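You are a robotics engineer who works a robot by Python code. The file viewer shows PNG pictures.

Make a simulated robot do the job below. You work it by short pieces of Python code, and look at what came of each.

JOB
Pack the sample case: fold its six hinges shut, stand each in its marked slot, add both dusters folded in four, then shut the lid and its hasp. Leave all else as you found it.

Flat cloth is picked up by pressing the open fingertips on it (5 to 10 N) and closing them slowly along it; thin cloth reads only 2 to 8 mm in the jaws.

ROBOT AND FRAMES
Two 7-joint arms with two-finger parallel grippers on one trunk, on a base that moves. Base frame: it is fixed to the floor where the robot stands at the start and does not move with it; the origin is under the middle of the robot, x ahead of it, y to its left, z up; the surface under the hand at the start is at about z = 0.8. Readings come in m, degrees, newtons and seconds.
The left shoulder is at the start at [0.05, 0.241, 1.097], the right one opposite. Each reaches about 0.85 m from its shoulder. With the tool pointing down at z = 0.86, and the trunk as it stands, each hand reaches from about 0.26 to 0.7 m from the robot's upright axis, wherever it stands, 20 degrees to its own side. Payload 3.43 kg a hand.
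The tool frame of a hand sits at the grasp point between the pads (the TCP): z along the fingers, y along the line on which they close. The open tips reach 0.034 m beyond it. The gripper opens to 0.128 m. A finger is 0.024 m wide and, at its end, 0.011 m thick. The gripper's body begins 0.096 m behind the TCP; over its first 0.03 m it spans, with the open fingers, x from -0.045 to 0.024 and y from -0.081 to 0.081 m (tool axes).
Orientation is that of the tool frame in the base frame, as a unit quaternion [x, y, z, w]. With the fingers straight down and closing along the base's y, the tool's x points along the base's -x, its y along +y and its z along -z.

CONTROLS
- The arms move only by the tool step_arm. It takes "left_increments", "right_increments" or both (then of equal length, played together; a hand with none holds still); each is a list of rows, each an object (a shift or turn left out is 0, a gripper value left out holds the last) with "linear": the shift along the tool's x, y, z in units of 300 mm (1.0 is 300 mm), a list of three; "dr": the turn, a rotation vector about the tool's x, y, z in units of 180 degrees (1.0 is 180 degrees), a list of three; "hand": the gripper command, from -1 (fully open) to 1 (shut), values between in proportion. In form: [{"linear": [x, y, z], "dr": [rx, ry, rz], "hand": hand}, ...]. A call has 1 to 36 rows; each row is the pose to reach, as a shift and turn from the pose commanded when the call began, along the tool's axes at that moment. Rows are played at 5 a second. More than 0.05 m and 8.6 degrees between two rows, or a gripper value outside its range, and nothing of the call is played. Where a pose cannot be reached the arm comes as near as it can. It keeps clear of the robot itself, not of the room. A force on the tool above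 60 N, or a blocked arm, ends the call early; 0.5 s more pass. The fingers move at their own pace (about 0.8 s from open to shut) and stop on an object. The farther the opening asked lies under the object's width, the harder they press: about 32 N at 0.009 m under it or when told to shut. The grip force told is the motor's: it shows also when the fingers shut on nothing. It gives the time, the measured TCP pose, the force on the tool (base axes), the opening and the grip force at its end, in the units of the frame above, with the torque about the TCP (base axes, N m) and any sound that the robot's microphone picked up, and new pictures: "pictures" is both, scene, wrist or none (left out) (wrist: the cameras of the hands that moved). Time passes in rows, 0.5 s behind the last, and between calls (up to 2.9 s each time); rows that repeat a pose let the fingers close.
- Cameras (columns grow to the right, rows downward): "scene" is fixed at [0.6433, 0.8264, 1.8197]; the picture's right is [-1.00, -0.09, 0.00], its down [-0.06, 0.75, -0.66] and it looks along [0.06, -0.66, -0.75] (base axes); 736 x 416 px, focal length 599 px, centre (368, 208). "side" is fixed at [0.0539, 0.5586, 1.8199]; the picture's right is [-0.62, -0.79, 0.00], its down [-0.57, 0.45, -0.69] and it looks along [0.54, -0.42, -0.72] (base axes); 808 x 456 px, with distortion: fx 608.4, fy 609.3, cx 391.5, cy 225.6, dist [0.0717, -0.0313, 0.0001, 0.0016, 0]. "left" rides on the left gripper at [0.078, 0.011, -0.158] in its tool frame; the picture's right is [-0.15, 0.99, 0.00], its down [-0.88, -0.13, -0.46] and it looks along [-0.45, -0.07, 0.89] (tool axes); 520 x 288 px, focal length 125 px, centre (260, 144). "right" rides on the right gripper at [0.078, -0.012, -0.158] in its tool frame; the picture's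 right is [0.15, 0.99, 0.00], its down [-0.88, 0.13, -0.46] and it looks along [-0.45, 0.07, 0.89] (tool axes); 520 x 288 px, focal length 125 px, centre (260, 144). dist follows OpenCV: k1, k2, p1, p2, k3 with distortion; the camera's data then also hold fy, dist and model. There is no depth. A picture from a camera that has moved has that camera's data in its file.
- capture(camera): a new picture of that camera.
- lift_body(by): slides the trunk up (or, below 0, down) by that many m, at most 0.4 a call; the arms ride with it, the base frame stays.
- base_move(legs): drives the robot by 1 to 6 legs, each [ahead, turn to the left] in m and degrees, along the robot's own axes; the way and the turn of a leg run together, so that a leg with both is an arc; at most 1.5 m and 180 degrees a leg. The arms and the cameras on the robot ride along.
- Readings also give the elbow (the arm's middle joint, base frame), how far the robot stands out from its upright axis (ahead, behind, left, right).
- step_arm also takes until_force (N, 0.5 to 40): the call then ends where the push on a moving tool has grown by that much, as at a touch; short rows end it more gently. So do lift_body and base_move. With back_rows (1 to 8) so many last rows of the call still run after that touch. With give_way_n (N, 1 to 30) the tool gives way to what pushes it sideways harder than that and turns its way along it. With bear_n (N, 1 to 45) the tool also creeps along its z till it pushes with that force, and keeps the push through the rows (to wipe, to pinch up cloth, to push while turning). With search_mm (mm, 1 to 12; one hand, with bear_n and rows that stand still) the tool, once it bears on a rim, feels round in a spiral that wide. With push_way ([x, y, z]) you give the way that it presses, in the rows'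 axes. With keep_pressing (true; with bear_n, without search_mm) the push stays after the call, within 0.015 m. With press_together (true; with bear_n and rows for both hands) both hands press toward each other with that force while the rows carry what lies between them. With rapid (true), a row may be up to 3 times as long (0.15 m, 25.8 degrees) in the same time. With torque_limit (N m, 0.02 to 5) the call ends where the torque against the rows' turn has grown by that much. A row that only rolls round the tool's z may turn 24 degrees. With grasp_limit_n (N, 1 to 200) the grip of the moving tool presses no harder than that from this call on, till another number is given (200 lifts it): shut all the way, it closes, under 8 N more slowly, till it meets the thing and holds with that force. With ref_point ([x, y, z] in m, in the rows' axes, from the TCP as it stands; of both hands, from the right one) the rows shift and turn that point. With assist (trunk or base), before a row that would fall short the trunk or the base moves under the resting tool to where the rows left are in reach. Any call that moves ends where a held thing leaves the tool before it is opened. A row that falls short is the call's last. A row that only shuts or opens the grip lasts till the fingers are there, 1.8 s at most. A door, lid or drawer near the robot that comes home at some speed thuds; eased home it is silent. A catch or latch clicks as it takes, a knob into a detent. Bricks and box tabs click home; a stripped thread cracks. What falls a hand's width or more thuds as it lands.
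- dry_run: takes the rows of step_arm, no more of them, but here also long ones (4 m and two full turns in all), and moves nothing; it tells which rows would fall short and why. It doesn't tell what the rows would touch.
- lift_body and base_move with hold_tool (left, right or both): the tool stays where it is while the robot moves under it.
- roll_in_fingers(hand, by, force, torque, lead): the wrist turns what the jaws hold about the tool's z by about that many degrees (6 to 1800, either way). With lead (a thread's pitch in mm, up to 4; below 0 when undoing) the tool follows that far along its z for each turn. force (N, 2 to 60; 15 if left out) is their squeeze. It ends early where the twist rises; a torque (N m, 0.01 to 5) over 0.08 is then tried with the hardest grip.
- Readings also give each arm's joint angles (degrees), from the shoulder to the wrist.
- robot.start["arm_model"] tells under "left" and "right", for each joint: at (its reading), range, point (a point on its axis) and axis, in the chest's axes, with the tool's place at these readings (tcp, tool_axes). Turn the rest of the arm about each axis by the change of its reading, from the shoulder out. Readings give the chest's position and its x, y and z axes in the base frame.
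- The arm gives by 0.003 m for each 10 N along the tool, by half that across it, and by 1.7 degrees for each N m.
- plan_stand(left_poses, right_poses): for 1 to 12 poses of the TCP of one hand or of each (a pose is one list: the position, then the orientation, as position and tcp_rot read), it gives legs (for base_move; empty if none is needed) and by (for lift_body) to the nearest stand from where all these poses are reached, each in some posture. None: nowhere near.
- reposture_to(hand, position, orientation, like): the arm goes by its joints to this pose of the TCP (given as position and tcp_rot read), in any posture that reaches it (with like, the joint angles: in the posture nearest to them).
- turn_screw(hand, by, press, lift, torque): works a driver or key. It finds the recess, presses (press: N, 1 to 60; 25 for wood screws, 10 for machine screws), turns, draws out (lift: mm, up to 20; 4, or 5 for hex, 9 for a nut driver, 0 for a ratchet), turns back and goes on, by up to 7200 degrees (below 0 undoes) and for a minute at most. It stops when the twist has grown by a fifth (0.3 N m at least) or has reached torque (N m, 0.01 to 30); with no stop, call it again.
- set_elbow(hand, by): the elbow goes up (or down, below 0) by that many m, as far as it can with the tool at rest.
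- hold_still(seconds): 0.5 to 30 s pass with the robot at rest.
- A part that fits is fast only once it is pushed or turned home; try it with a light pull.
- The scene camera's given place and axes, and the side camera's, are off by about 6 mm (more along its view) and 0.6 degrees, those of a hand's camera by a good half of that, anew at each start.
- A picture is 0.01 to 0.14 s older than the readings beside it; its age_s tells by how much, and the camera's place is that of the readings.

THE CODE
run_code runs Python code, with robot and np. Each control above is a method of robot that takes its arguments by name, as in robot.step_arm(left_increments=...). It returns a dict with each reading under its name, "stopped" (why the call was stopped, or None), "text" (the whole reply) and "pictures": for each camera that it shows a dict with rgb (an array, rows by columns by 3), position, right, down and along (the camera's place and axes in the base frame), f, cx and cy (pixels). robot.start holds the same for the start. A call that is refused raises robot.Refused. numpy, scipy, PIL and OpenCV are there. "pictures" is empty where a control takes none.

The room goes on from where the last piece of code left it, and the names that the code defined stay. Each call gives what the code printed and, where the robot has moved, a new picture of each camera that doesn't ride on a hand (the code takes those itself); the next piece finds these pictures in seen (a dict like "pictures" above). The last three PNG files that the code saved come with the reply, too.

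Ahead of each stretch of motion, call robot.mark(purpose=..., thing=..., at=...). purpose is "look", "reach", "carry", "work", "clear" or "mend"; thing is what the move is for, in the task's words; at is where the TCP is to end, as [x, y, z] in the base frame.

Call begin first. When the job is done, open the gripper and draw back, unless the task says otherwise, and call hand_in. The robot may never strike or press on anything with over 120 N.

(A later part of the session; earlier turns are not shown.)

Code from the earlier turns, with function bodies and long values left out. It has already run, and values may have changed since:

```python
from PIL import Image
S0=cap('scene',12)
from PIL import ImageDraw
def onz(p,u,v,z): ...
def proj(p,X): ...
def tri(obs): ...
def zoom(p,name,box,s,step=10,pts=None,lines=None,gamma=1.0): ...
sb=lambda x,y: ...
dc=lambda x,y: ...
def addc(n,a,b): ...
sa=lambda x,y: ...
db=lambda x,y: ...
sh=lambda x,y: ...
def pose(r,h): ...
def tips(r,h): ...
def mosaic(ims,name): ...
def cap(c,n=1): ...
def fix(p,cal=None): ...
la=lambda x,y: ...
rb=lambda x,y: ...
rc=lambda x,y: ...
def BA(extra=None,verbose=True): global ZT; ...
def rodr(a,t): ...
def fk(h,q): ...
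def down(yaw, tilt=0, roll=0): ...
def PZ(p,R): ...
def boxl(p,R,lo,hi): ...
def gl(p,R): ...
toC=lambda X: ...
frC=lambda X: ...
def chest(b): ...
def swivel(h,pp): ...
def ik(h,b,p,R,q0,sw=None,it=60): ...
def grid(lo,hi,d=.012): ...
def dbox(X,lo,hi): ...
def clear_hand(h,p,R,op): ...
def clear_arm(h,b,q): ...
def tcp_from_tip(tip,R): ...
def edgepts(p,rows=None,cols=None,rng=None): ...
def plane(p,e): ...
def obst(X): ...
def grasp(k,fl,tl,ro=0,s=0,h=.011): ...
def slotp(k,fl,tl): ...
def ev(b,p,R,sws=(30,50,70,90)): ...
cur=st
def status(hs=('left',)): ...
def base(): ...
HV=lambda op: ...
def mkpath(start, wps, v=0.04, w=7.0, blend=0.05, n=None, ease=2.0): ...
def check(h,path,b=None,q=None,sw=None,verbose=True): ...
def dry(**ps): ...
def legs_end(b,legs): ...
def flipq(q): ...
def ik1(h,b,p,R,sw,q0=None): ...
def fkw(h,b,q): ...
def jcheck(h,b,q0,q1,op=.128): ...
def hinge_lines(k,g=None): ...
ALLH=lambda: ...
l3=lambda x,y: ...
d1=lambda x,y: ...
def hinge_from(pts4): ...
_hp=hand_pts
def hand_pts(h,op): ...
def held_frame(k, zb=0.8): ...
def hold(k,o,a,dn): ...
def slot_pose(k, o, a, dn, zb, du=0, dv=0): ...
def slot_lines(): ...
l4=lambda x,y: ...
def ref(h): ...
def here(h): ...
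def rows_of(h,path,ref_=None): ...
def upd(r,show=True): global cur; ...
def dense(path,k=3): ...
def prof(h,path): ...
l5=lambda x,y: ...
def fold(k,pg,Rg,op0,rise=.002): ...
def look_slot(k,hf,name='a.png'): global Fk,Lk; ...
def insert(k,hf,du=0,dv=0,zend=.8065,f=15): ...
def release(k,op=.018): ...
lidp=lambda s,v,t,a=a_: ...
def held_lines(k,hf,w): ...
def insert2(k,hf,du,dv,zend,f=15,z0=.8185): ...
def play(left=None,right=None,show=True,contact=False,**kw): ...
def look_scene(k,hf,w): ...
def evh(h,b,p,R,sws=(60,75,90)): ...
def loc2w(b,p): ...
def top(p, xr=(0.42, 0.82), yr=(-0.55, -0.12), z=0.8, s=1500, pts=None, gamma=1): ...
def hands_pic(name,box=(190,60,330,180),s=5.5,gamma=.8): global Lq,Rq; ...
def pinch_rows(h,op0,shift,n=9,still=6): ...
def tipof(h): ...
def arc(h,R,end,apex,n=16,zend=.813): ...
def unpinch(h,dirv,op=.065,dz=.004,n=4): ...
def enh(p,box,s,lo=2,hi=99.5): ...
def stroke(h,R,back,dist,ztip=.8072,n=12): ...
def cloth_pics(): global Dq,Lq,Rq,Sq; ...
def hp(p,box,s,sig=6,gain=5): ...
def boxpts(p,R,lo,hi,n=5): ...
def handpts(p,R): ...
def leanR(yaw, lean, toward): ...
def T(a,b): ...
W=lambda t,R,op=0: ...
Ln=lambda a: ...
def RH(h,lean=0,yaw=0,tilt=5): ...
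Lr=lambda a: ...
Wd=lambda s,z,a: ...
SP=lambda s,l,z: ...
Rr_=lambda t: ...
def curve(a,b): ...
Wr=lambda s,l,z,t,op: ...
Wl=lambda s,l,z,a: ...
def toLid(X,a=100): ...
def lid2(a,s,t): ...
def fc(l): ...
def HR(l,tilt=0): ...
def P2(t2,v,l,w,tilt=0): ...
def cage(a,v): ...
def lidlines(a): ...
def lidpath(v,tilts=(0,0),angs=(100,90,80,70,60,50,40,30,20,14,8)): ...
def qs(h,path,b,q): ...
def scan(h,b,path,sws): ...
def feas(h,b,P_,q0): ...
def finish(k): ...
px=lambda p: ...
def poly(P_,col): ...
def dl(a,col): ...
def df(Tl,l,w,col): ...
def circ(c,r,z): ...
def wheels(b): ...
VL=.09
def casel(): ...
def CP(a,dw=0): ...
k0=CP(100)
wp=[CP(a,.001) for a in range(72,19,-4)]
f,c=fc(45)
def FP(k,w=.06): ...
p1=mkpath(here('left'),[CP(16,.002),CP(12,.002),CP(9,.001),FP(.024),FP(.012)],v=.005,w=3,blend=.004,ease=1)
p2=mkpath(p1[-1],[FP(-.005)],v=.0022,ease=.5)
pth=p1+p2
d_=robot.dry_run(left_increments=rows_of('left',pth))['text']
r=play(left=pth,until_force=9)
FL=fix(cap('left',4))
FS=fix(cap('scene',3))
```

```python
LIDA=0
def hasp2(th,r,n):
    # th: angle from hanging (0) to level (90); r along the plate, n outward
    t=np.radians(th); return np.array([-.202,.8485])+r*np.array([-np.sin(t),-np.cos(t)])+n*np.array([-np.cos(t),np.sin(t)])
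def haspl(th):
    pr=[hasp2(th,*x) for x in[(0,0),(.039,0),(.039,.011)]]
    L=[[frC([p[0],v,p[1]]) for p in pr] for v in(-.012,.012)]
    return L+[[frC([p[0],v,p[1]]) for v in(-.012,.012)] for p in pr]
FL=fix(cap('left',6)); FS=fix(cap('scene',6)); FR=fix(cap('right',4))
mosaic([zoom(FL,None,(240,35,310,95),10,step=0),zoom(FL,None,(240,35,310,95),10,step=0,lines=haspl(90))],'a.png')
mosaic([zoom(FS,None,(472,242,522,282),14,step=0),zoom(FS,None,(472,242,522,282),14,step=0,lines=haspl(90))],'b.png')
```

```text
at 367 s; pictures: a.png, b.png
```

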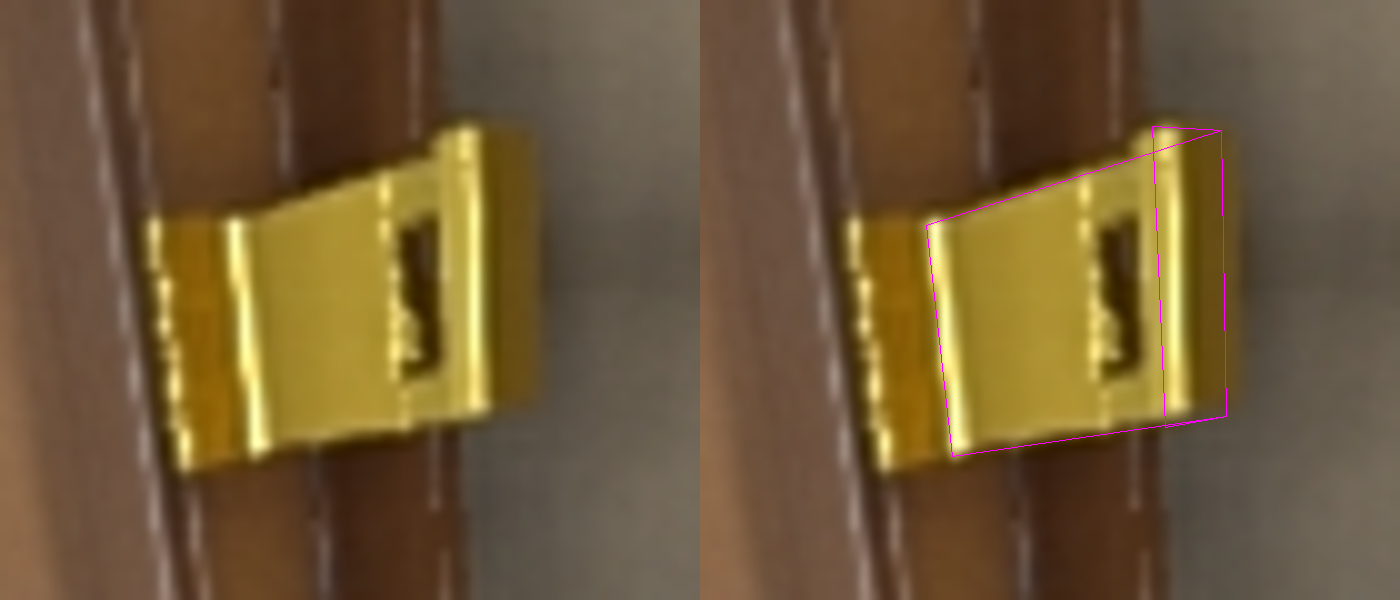

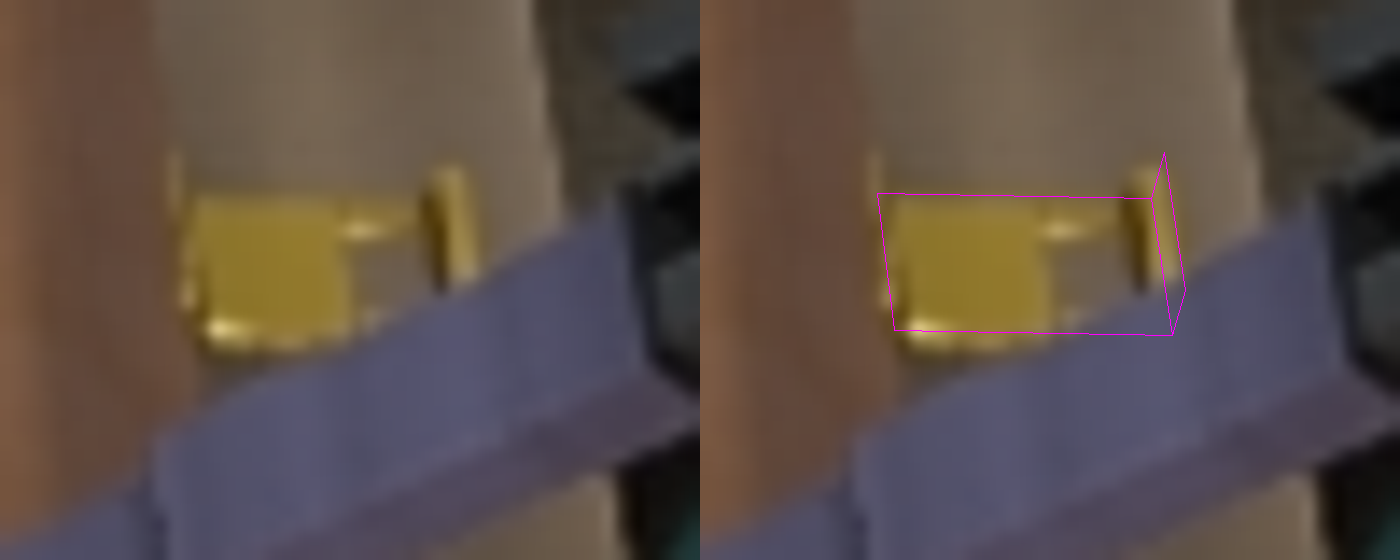

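```python
LH=40; WH=.10
def LF(t2,v,l=LH,w=WH):
    f,c=fc(l); return P2(np.array(t2)+c*(.0055+w/2),v,l,w)
def HP(th,back=0):
    f,c=fc(LH); pts=[hasp2(th,r,.011) for r in(.037,.041)]; m=hasp2(th,.039,.011)
    return m+f*(min(p@f for p in pts)-m@f-back)
VH=.001
preH=HP(90)+np.array([-.004,.016])
up=[LF([-.247,.872],VL-.012,43,.075),LF(preH+[-.004,.008],.03,LH,WH),LF(preH,VH)]
pA=mkpath(here('left'),up,v=.02,w=3,blend=.025,ease=1.5)
pB=mkpath(pA[-1],[LF(HP(t),VH) for t in(90,80,70,60,50,40,30,20,10,0,-3)],v=.005,blend=.002,ease=1)
im=Image.new('RGB',(1300,1000),'white'); d=ImageDraw.Draw(im)
px=lambda p:((p[0]+.33)*6000,(.96-p[1])*6000)
poly([(-.2,.8),(-.2,.833),(-.1,.833),(-.1,.8)],'black'); poly([(-.2,.833),(-.2,.864),(-.1,.864),(-.1,.833)],'black'); poly([(-.271,.8),(-.1,.8)],'black'); poly([(-.2,.818),(-.208,.818),(-.208,.826),(-.2,.826)],'black')
f,c=fc(LH)
for th,col in zip((90,60,30,0),('red','green','blue','orange')):
    poly([hasp2(th,*x) for x in[(0,-.001),(.041,-.001),(.041,.011),(.037,.011),(.037,.001),(0,.001)]],col); df(HP(th)+c*.0055,LH,WH,col)
im.save('a.png')
def hclear(P_):
    X=toC(P_[0]+P_[1].apply(_hp('left',P_[2])))
    return dbox(X,(-.243,-.013,.846),(-.2,.013,.8605)).min(),dbox(X,(-.2,-.225,.8),(0,.225,.864)).min(),X[:,2].min()-.8
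print(len(pA),len(pB)); print(np.round([hclear(x) for x in dense([here('left')]+pA,2)],3).T); print(np.round([hclear(x) for x in pB],3).T[1:])
print(robot.dry_run(left_increments=rows_of('left',pA+pB))['text'])
check('left',pA+pB,sw=90)
```

```text
9 18
[[0.063 0.062 0.062 0.06  0.059 0.058 0.056 0.052 0.048 0.042 0.037 0.031
  0.026 0.022 0.021 0.018 0.016 0.015 0.014]
 [0.003 0.005 0.007 0.013 0.02  0.025 0.031 0.036 0.041 0.044 0.047 0.048
  0.049 0.05  0.05  0.048 0.046 0.045 0.045]
 [0.023 0.026 0.028 0.035 0.042 0.049 0.055 0.061 0.066 0.07  0.073 0.075
  0.078 0.078 0.078 0.077 0.075 0.074 0.073]]
[[0.043 0.041 0.039 0.038 0.038 0.039 0.039 0.038 0.036 0.035 0.032 0.028
  0.024 0.021 0.018 0.015 0.01  0.008]
 [0.071 0.066 0.061 0.057 0.052 0.047 0.042 0.038 0.033 0.028 0.024 0.02
  0.017 0.014 0.011 0.009 0.007 0.007]]
every row is in reach
left n 27 hand 0.007 lid @0 | arm 0.196 lid @26 | joint 2 j5 @22 | err 0.0001 q [  59.   59.  -94.  129. -161.   59.  -18.] sw 90
at 367 s; pictures: scene, side, a.png
```

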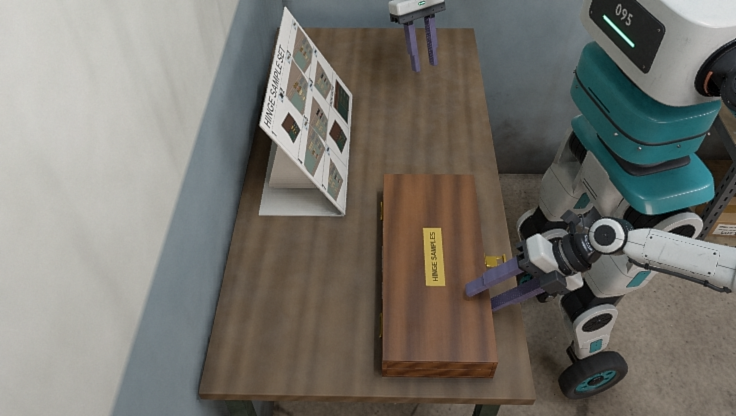

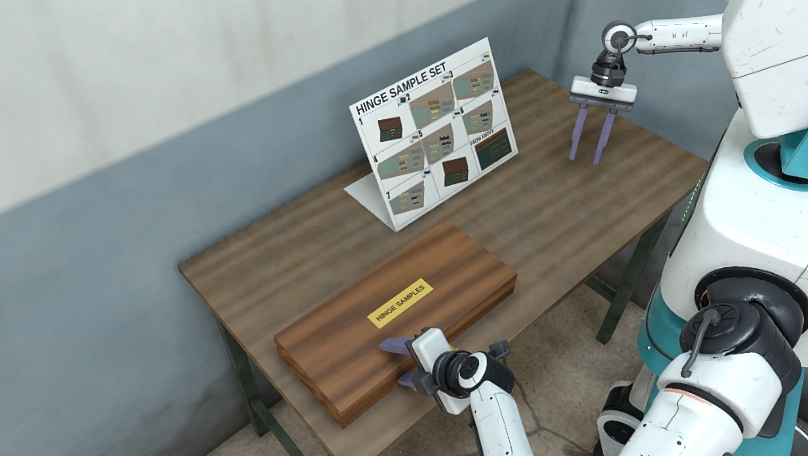

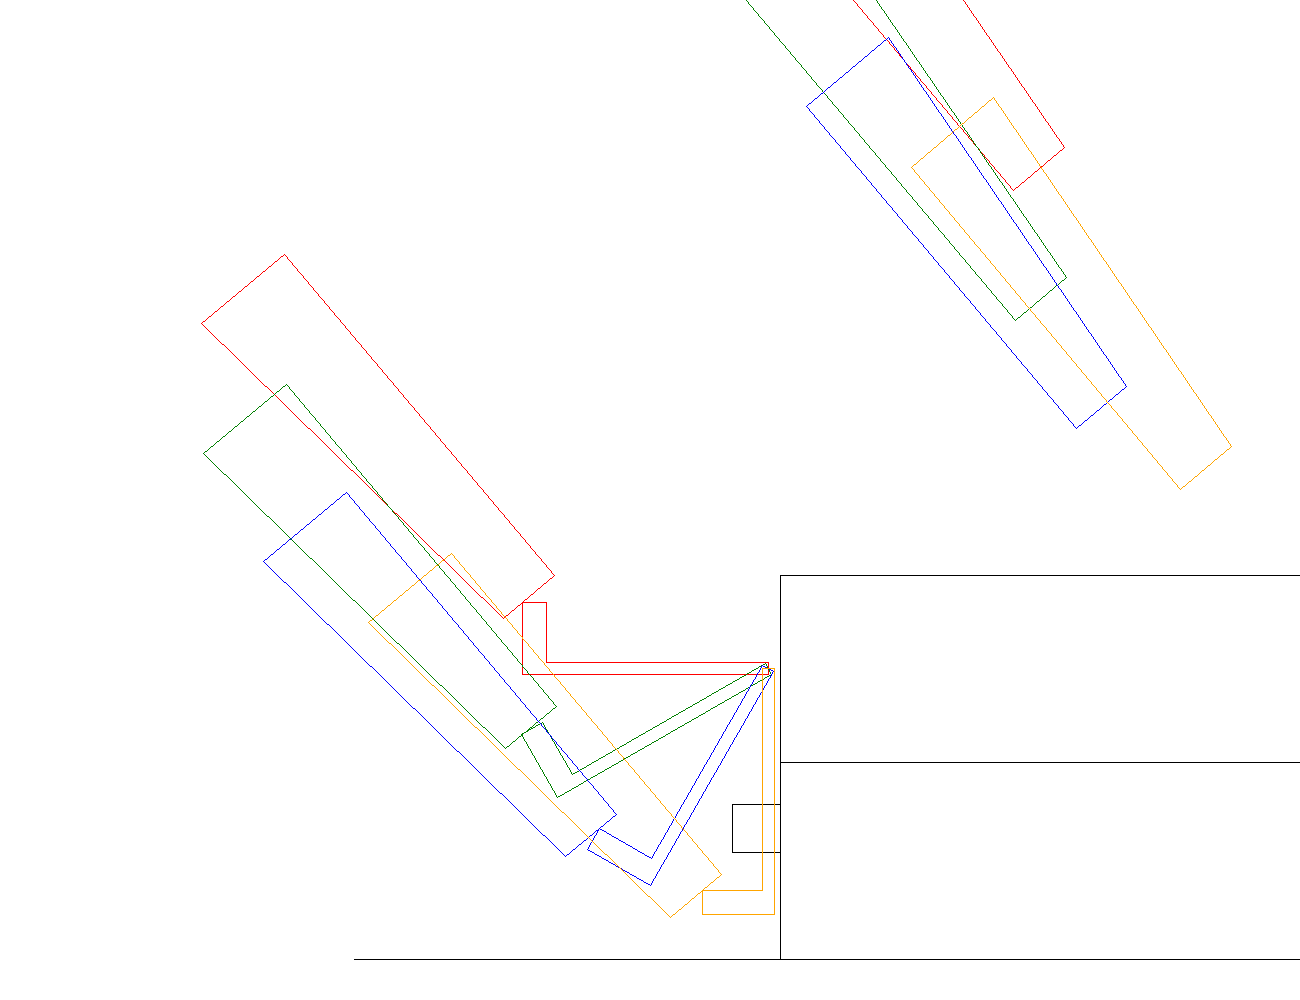

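```python
robot.mark(purpose='reach',thing='hasp',at=[float(x) for x in pA[-1][0]])
r=play(left=pA); status()
FL=fix(cap('left',4)); FS=fix(cap('scene',4))
def tipl(h='left'):
    p,R_=pose(cur,h); o=cur[h+'_opening']/2
    return [[p+R_.apply([x,k*y,.034]) for x,y in[(-.012,o),(.012,o),(.012,o+.011),(-.012,o+.011),(-.012,o)]] for k in(1,-1)]
zoom(FL,'a.png',(200,60,360,190),8,step=0,lines=haspl(90)+tipl())
mosaic([zoom(FS,None,(465,225,535,290),10,step=0),zoom(FS,None,(465,225,535,290),10,step=0,lines=haspl(90)+tipl())],'b.png')
```

```text
left [0.4646, 0.1111, 0.9382] F [1.6, -3.6, 0.0] T [0.14, 0.24, 0.21] op 0.0998 grip 0.1 q [52.1, 66.2, -77.2, 141.7, -152.1, 67.8, -25.2] sw 96
t 369.2 base [0.1512, -0.2087, 20.6] chest [0.1483, -0.2097, 1.2229]
at 369 s; pictures: scene, side, a.png, b.png
```

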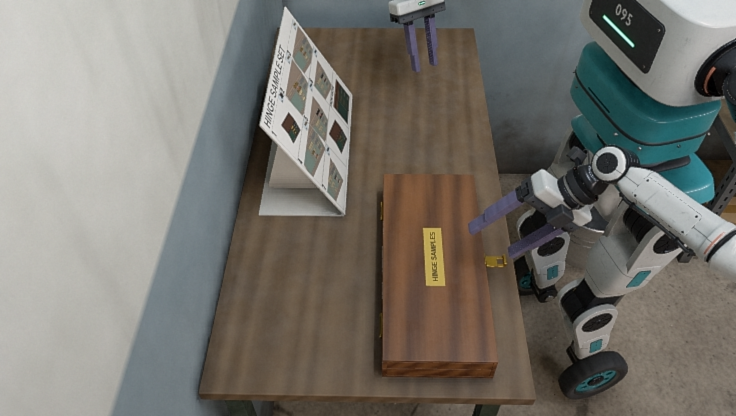

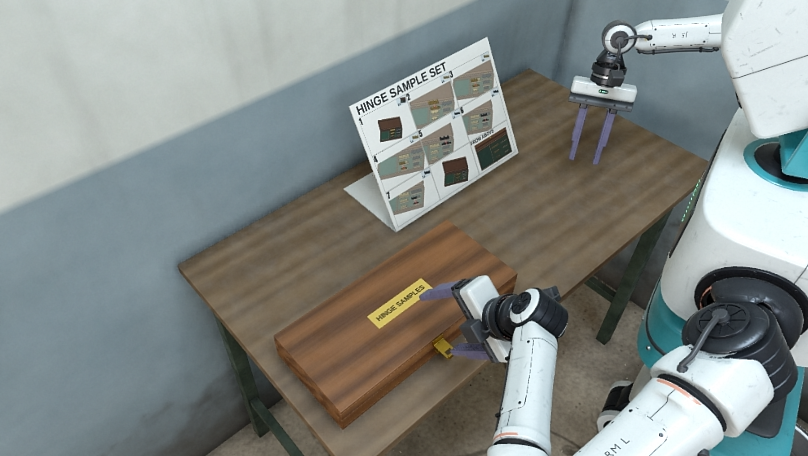

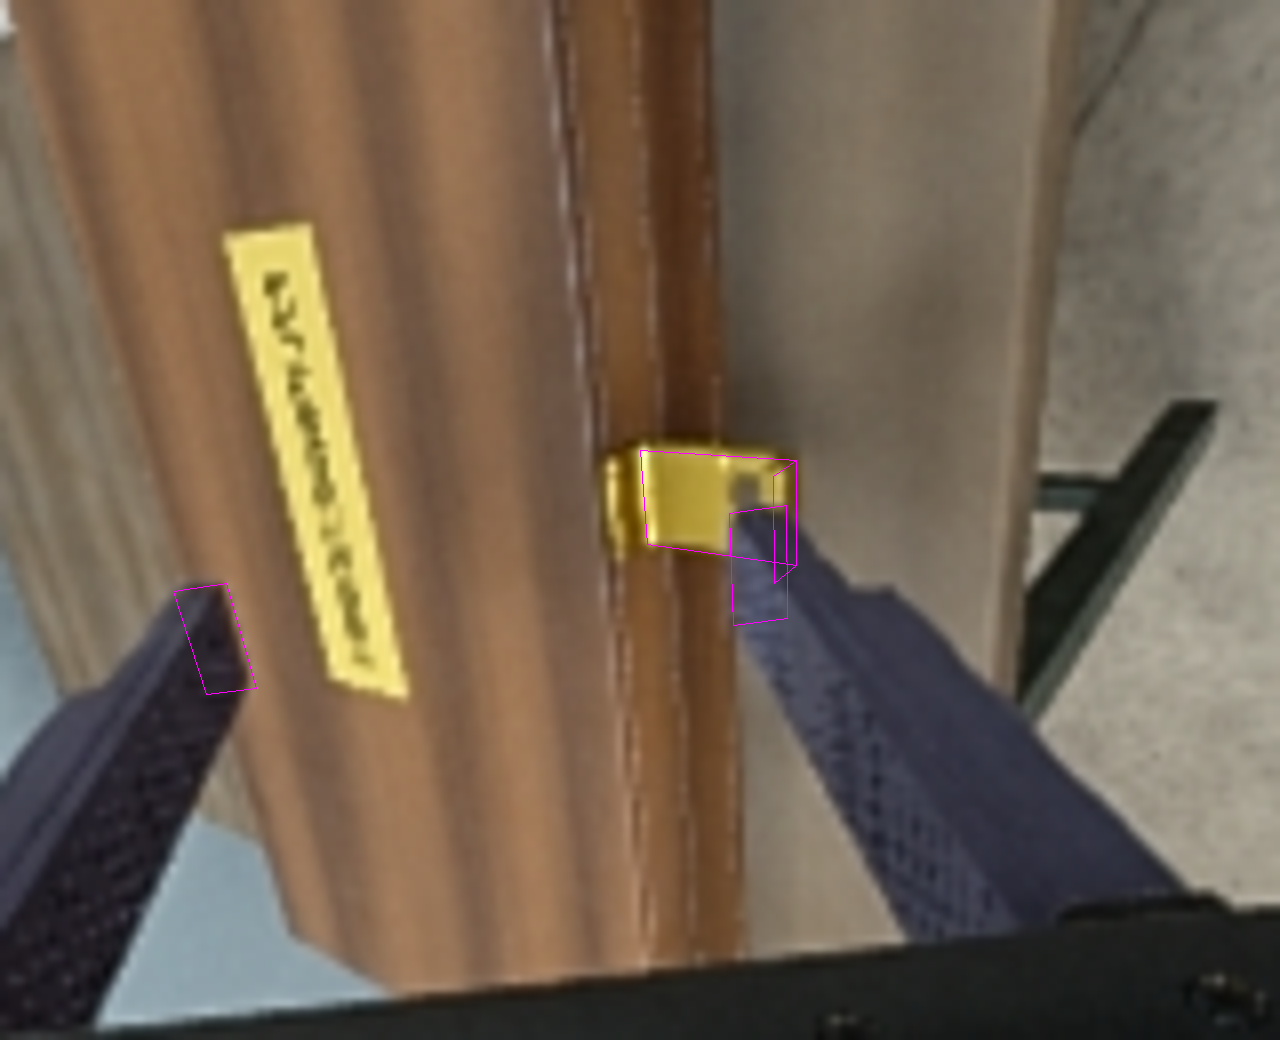

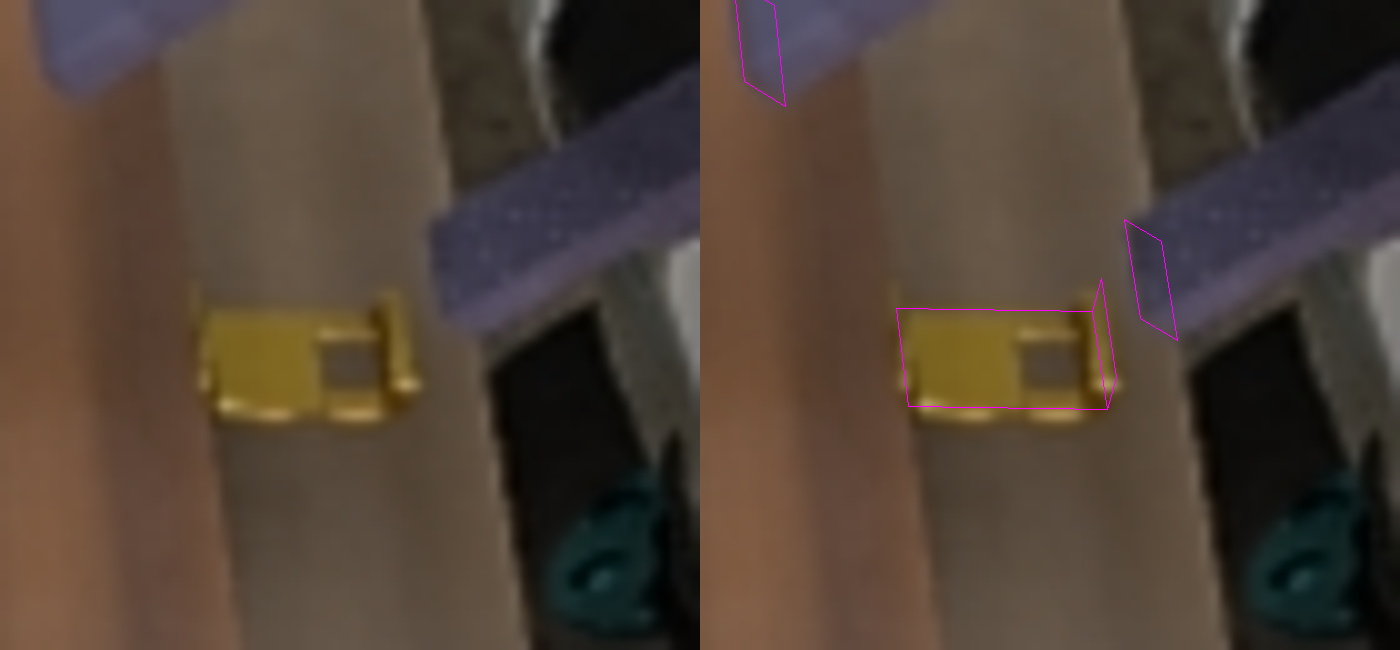

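```python
pB=mkpath(here('left'),[LF(HP(t),VH) for t in(90,80,70,60,50,40,30,20,10,0,-3)],v=.005,blend=.002,ease=1)
d_=robot.dry_run(left_increments=rows_of('left',pB))['text']; print(d_); assert 'every row' in d_
robot.mark(purpose='work',thing='hasp',at=[float(x) for x in pB[-1][0]])
r=play(left=pB,until_force=9,contact=True); status()
p,R_=pose(cur,'left'); print('lower tip',toC(p+R_.apply([0,.0555,.034])),toC(p+R_.apply([0,-.0555,.034])),HP(0))
FL=fix(cap('left',4)); FS=fix(cap('scene',4)); FD=fix(cap('side',4))
zoom(FL,'a.png',(220,70,360,180),8,step=0,lines=haspl(0)+tipl())
mosaic([zoom(FS,None,(460,235,530,300),10,step=0),zoom(FD,None,(405,320,475,385),10,step=0)],'b.png')
```

```text
every row is in reach
left [0.4959, 0.1134, 0.8729] F [-4.5, -2.3, 6.2] T [-0.02, 0.72, -0.02] op 0.1002 grip 1.0 q [46.7, 59.1, -80.0, 129.0, -159.6, 61.3, -25.6] sw 97
t 373.1 base [0.1511, -0.2087, 20.6] chest [0.1476, -0.2099, 1.223]
lower tip [-0.215446    0.00140168  0.81138644] [-0.1297161   0.00127184  0.88189436] [-0.21398481  0.81067365]
at 373 s; pictures: scene, side, a.png, b.png
```

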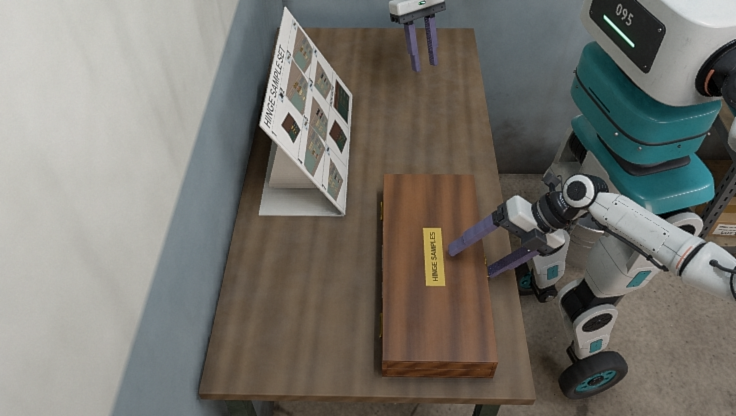

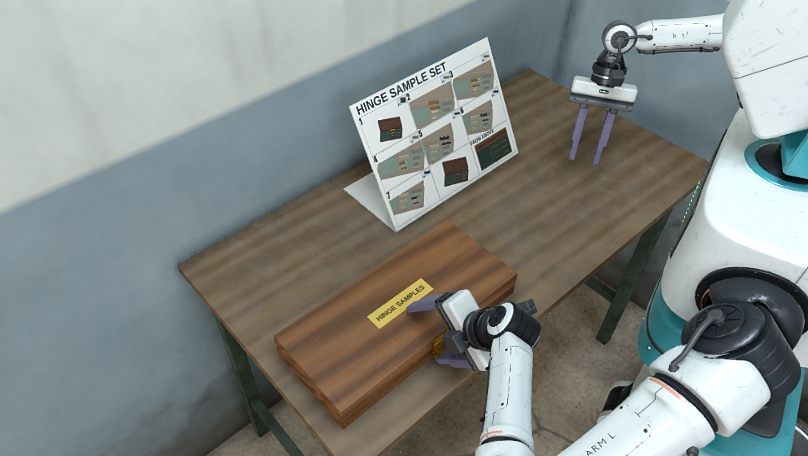

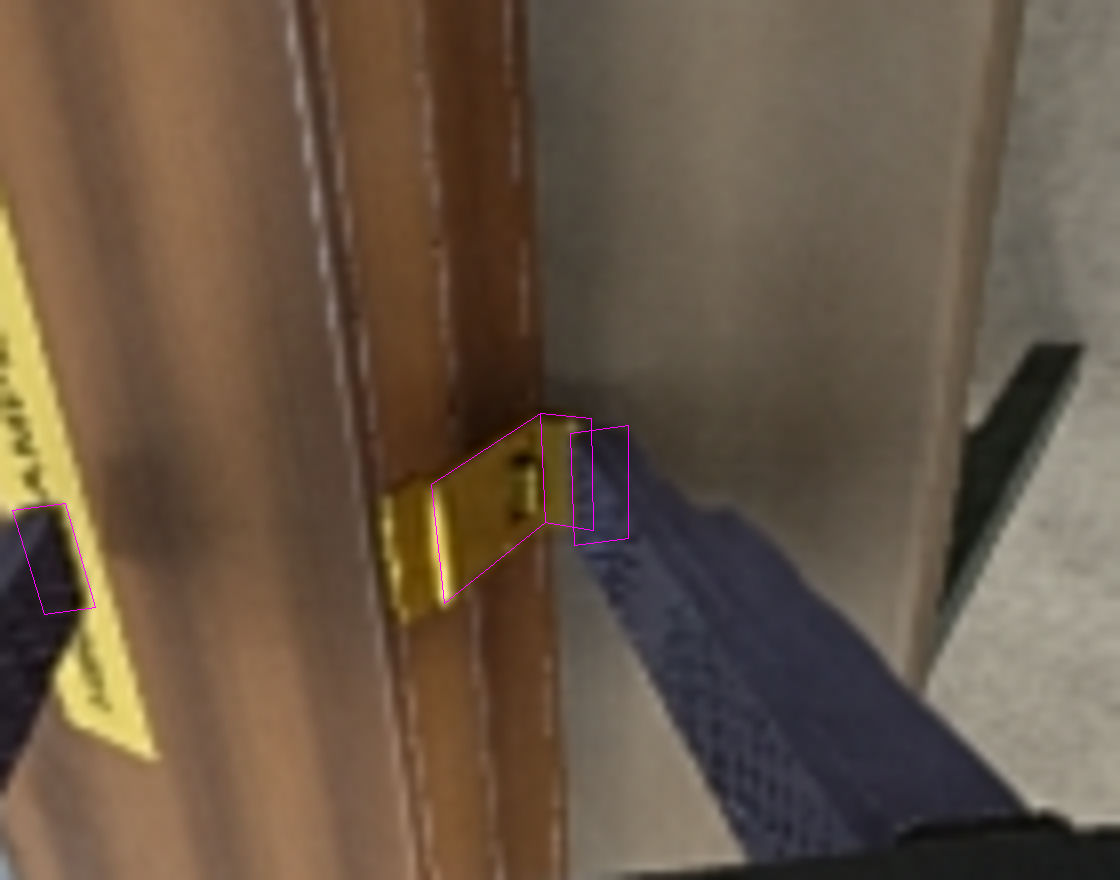

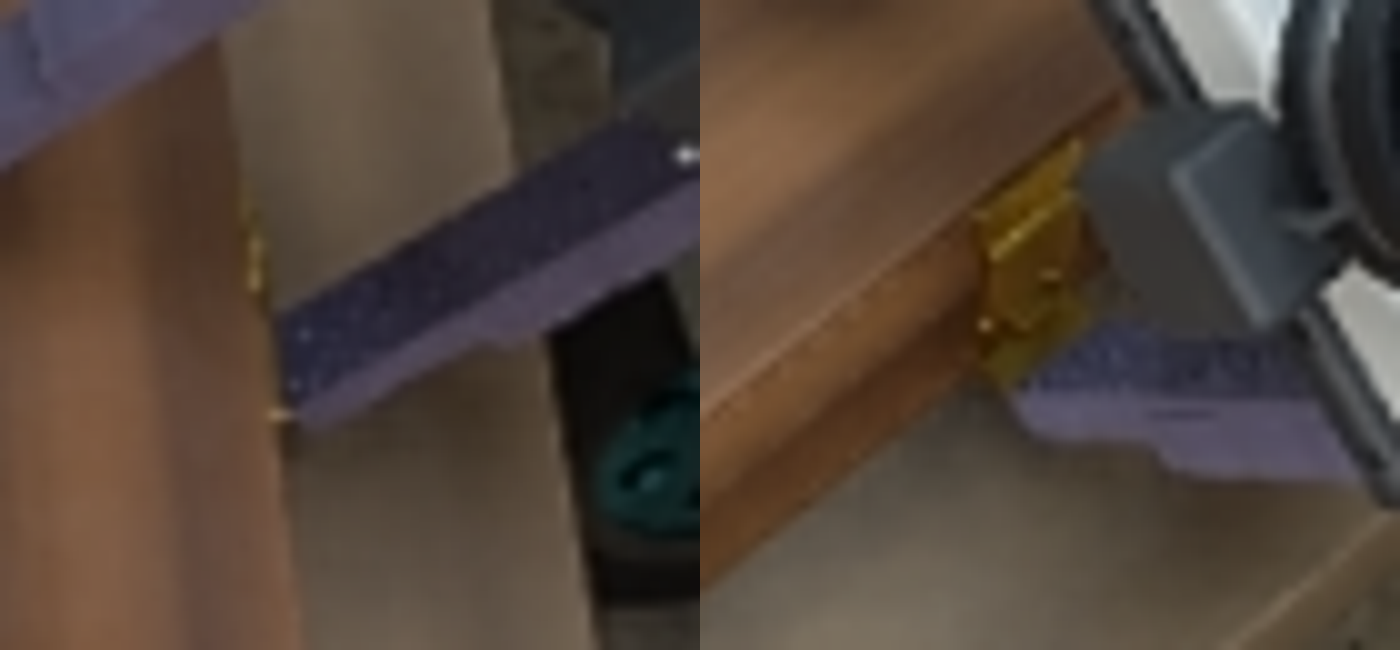

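```python
print(r['stopped'], [l for l in r['text'].split('\n') if 'heard' in l])
FL=fix(cap('left',10)); FD=fix(cap('side',10))
bx=(260,115,302,153)
mosaic([zoom(FL,None,bx,12,step=0,gamma=.75),zoom(FL,None,bx,12,step=0,gamma=.75,lines=haspl(0)),zoom(FL,None,bx,12,step=0,gamma=.75,lines=haspl(6))],'a.png')
bx=(425,328,453,366)
mosaic([zoom(FD,None,bx,16,step=0,gamma=.7),zoom(FD,None,bx,16,step=0,gamma=.7,lines=haspl(0)),zoom(FD,None,bx,16,step=0,gamma=.7,lines=haspl(6))],'b.png')
```

```text
None []
at 373 s; pictures: a.png, b.png
```

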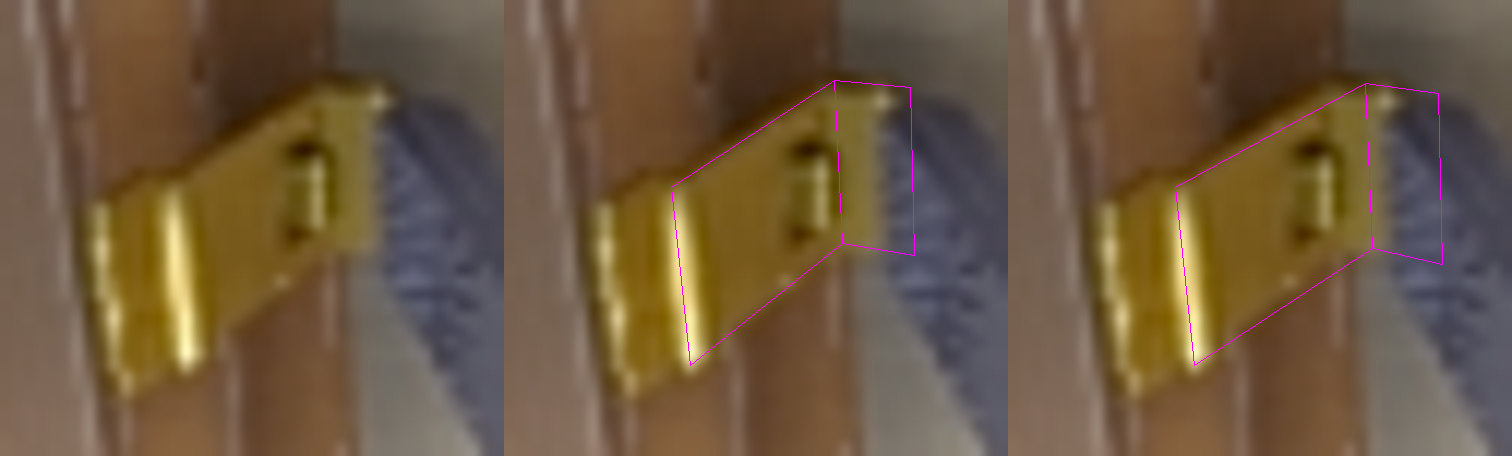

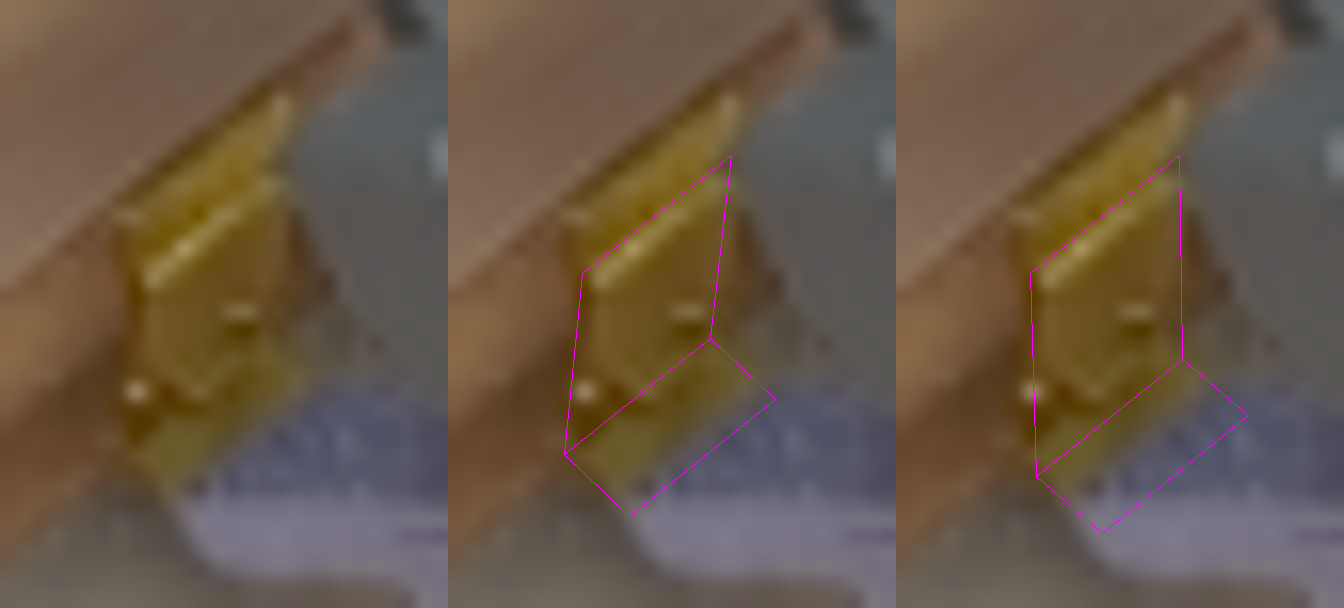

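```python
f,c=fc(LH); t0=HP(0)
wp=[LF(t0-f*.035,VH),LF([-.262,.895],.045,36),LF([-.262,.965],.12,28)]
pC=mkpath(here('left'),wp,v=.025,w=3,blend=.03,ease=2)
print(len(pC)); print(np.round([hclear(x)[1] for x in pC],3))
d_=robot.dry_run(left_increments=rows_of('left',pC))['text']; print(d_); assert 'every row' in d_
robot.mark(purpose='clear',thing='hasp',at=[float(x) for x in pC[-1][0]])
r=play(left=pC); status(('left','right'))
FL=fix(cap('left',6)); FS=fix(cap('scene',6)); FD=fix(cap('side',6))
zoom(FL,'a.png',(130,0,390,200),5,step=0,gamma=.85,lines=casel())
mosaic([zoom(FD,None,(260,205,530,440),3.6,step=0,gamma=.8),zoom(FD,None,(420,325,460,372),14,step=0,gamma=.7)],'b.png')
mosaic([zoom(fix(dict(S0,cam='scene')),None,(190,0,560,416),2,step=0),zoom(FS,None,(190,0,560,416),2,step=0,lines=casel())],'c.png')
```

```text
11
[0.012 0.023 0.035 0.044 0.055 0.068 0.079 0.091 0.104 0.115 0.118]
every row is in reach
left [0.4539, 0.2304, 1.022] F [1.1, -0.9, 2.5] T [0.05, 0.14, -0.24] op 0.0998 grip 0.1 q [66.9, 80.2, -63.6, 128.4, -104.9, 70.9, -58.3] sw 95
right [0.6302, -0.4414, 0.9421] F [-0.1, -1.1, -0.6] T [0.09, -0.04, -0.02] op 0.0406 grip 0.1 q [85.8, 83.8, -96.2, 103.4, -72.6, 78.3, -87.4] sw 84
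t 375.7 base [0.1512, -0.2087, 20.6] chest [0.1483, -0.2097, 1.2229]
at 376 s; pictures: scene, side, a.png, b.png, c.png
```

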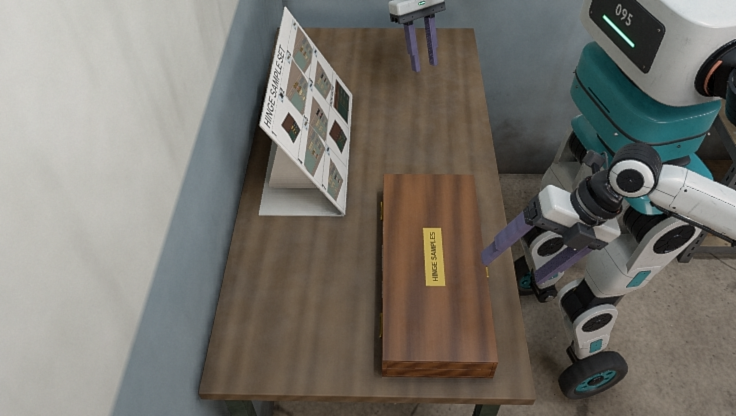

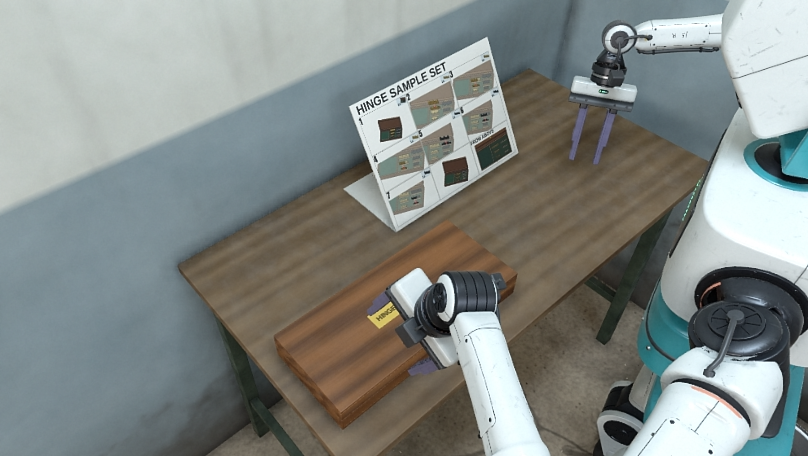

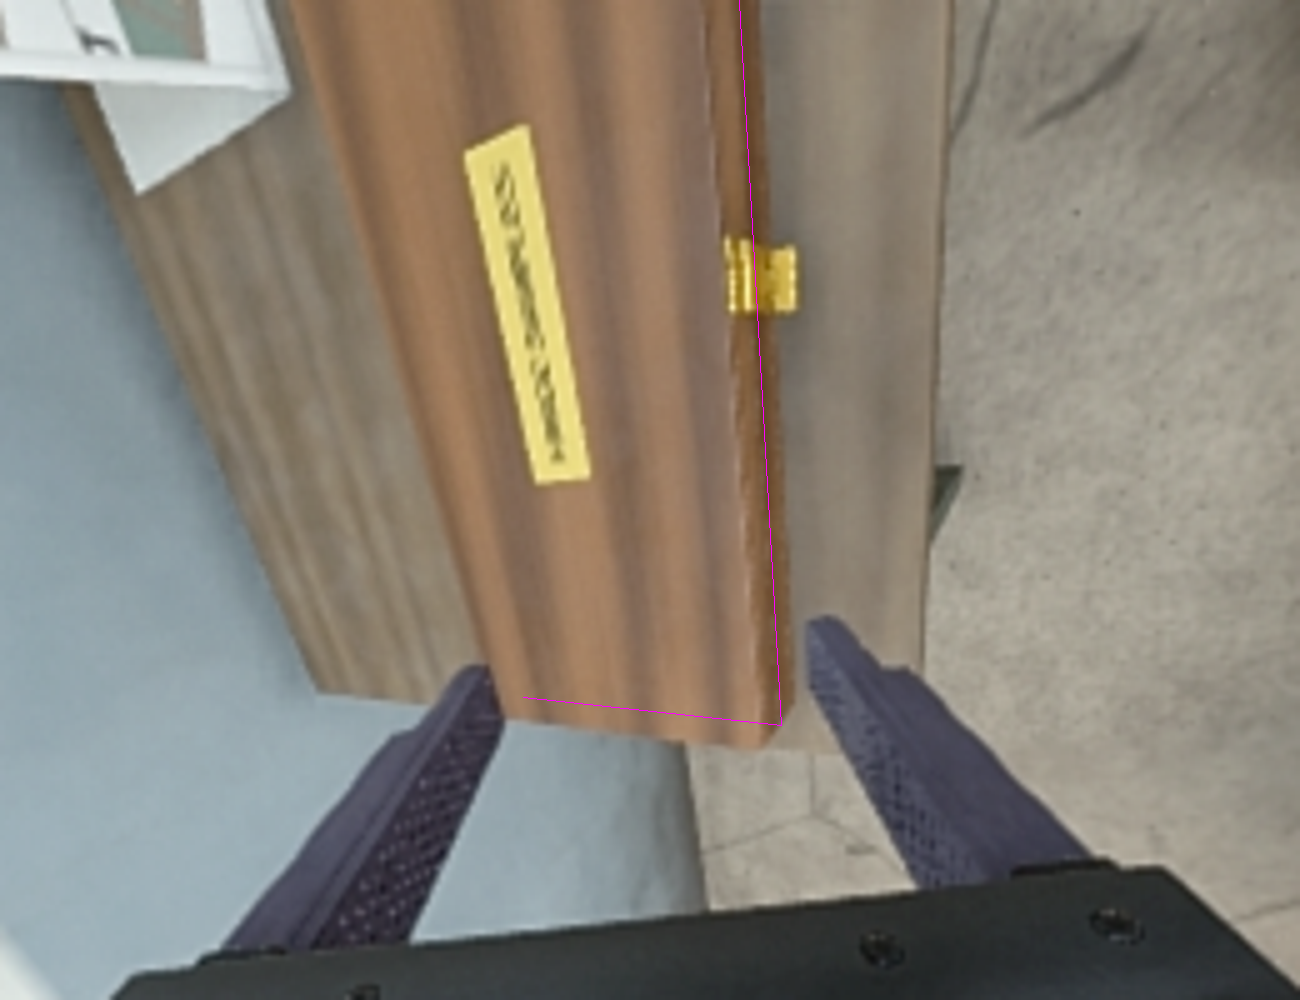

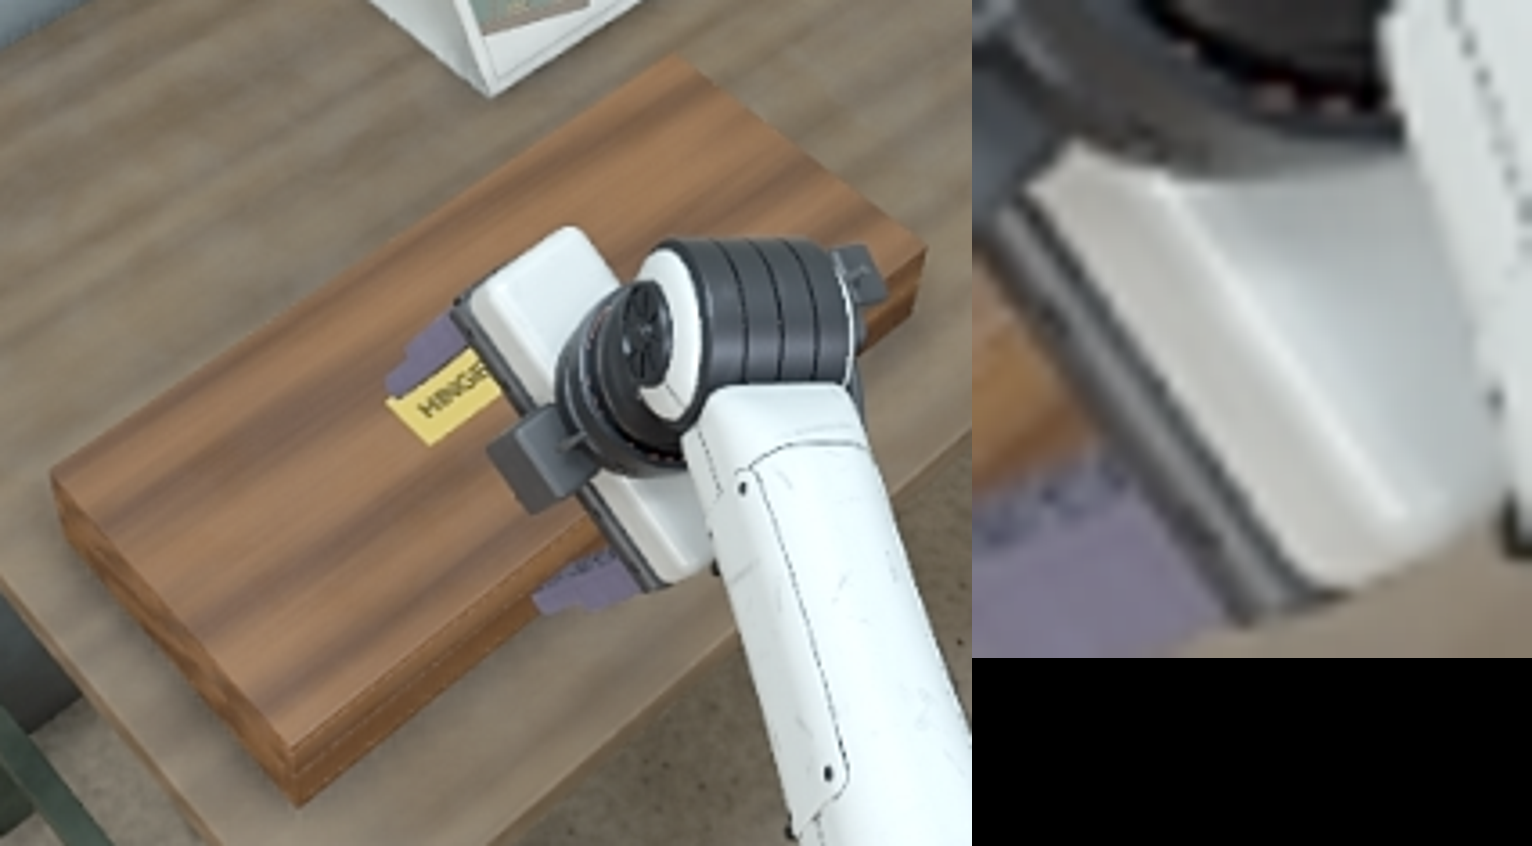

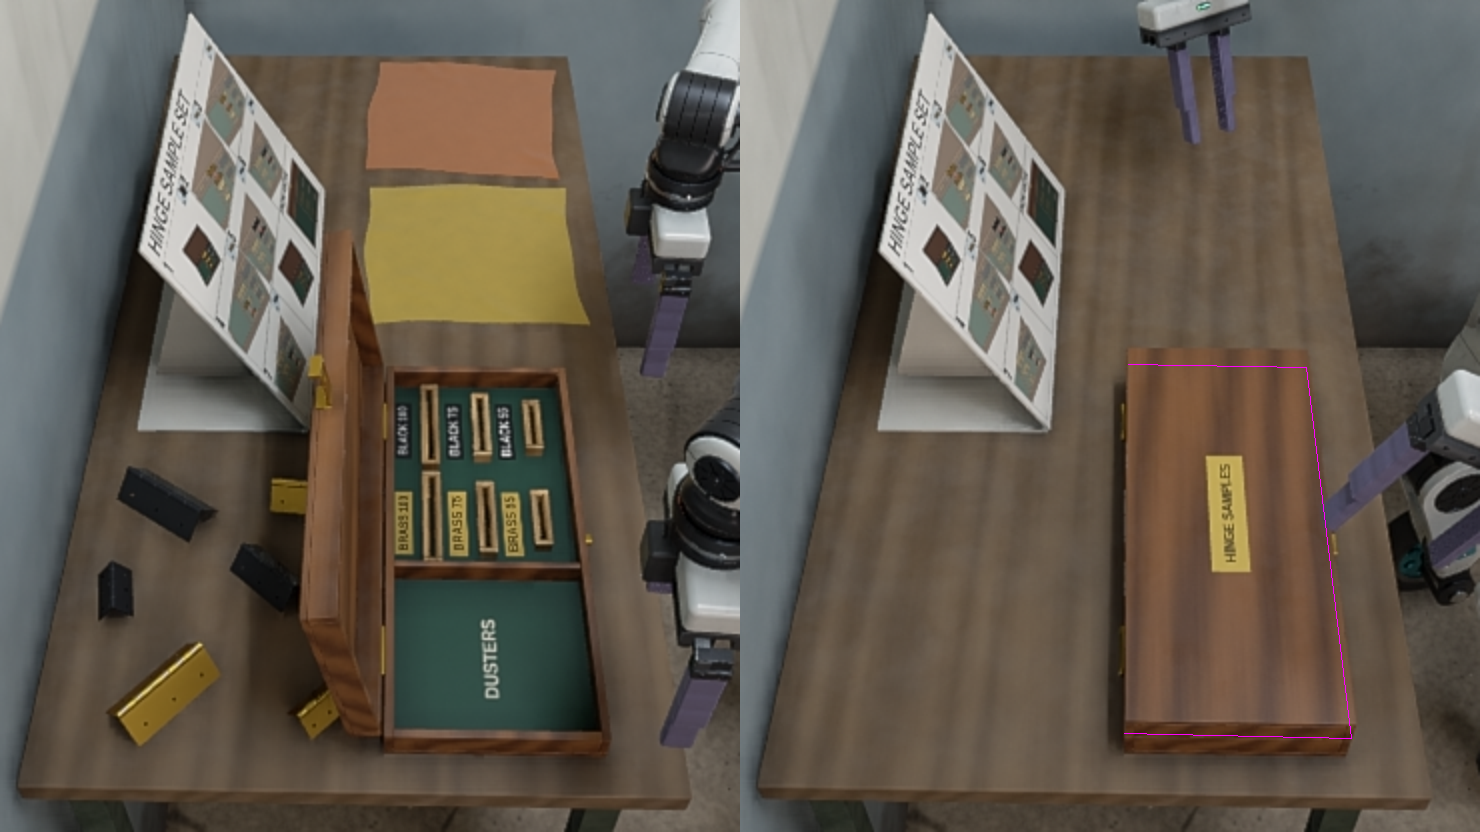

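```python
FL=fix(cap('left',12))
bx=(266,40,302,70)
mosaic([zoom(FL,None,bx,14,step=0,gamma=1.1),zoom(FL,None,bx,14,step=0,lines=haspl(0)),zoom(FL,None,bx,14,step=0,lines=haspl(8))],'a.png')
```

```text
at 376 s; pictures: a.png
```

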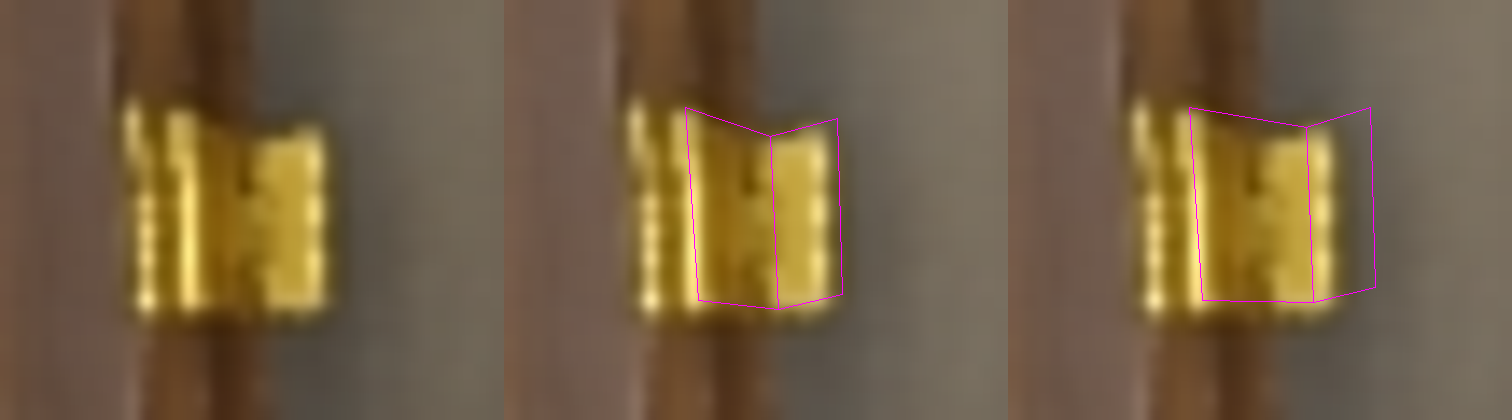

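Request:
hand_in()

```text
Handed in.
```

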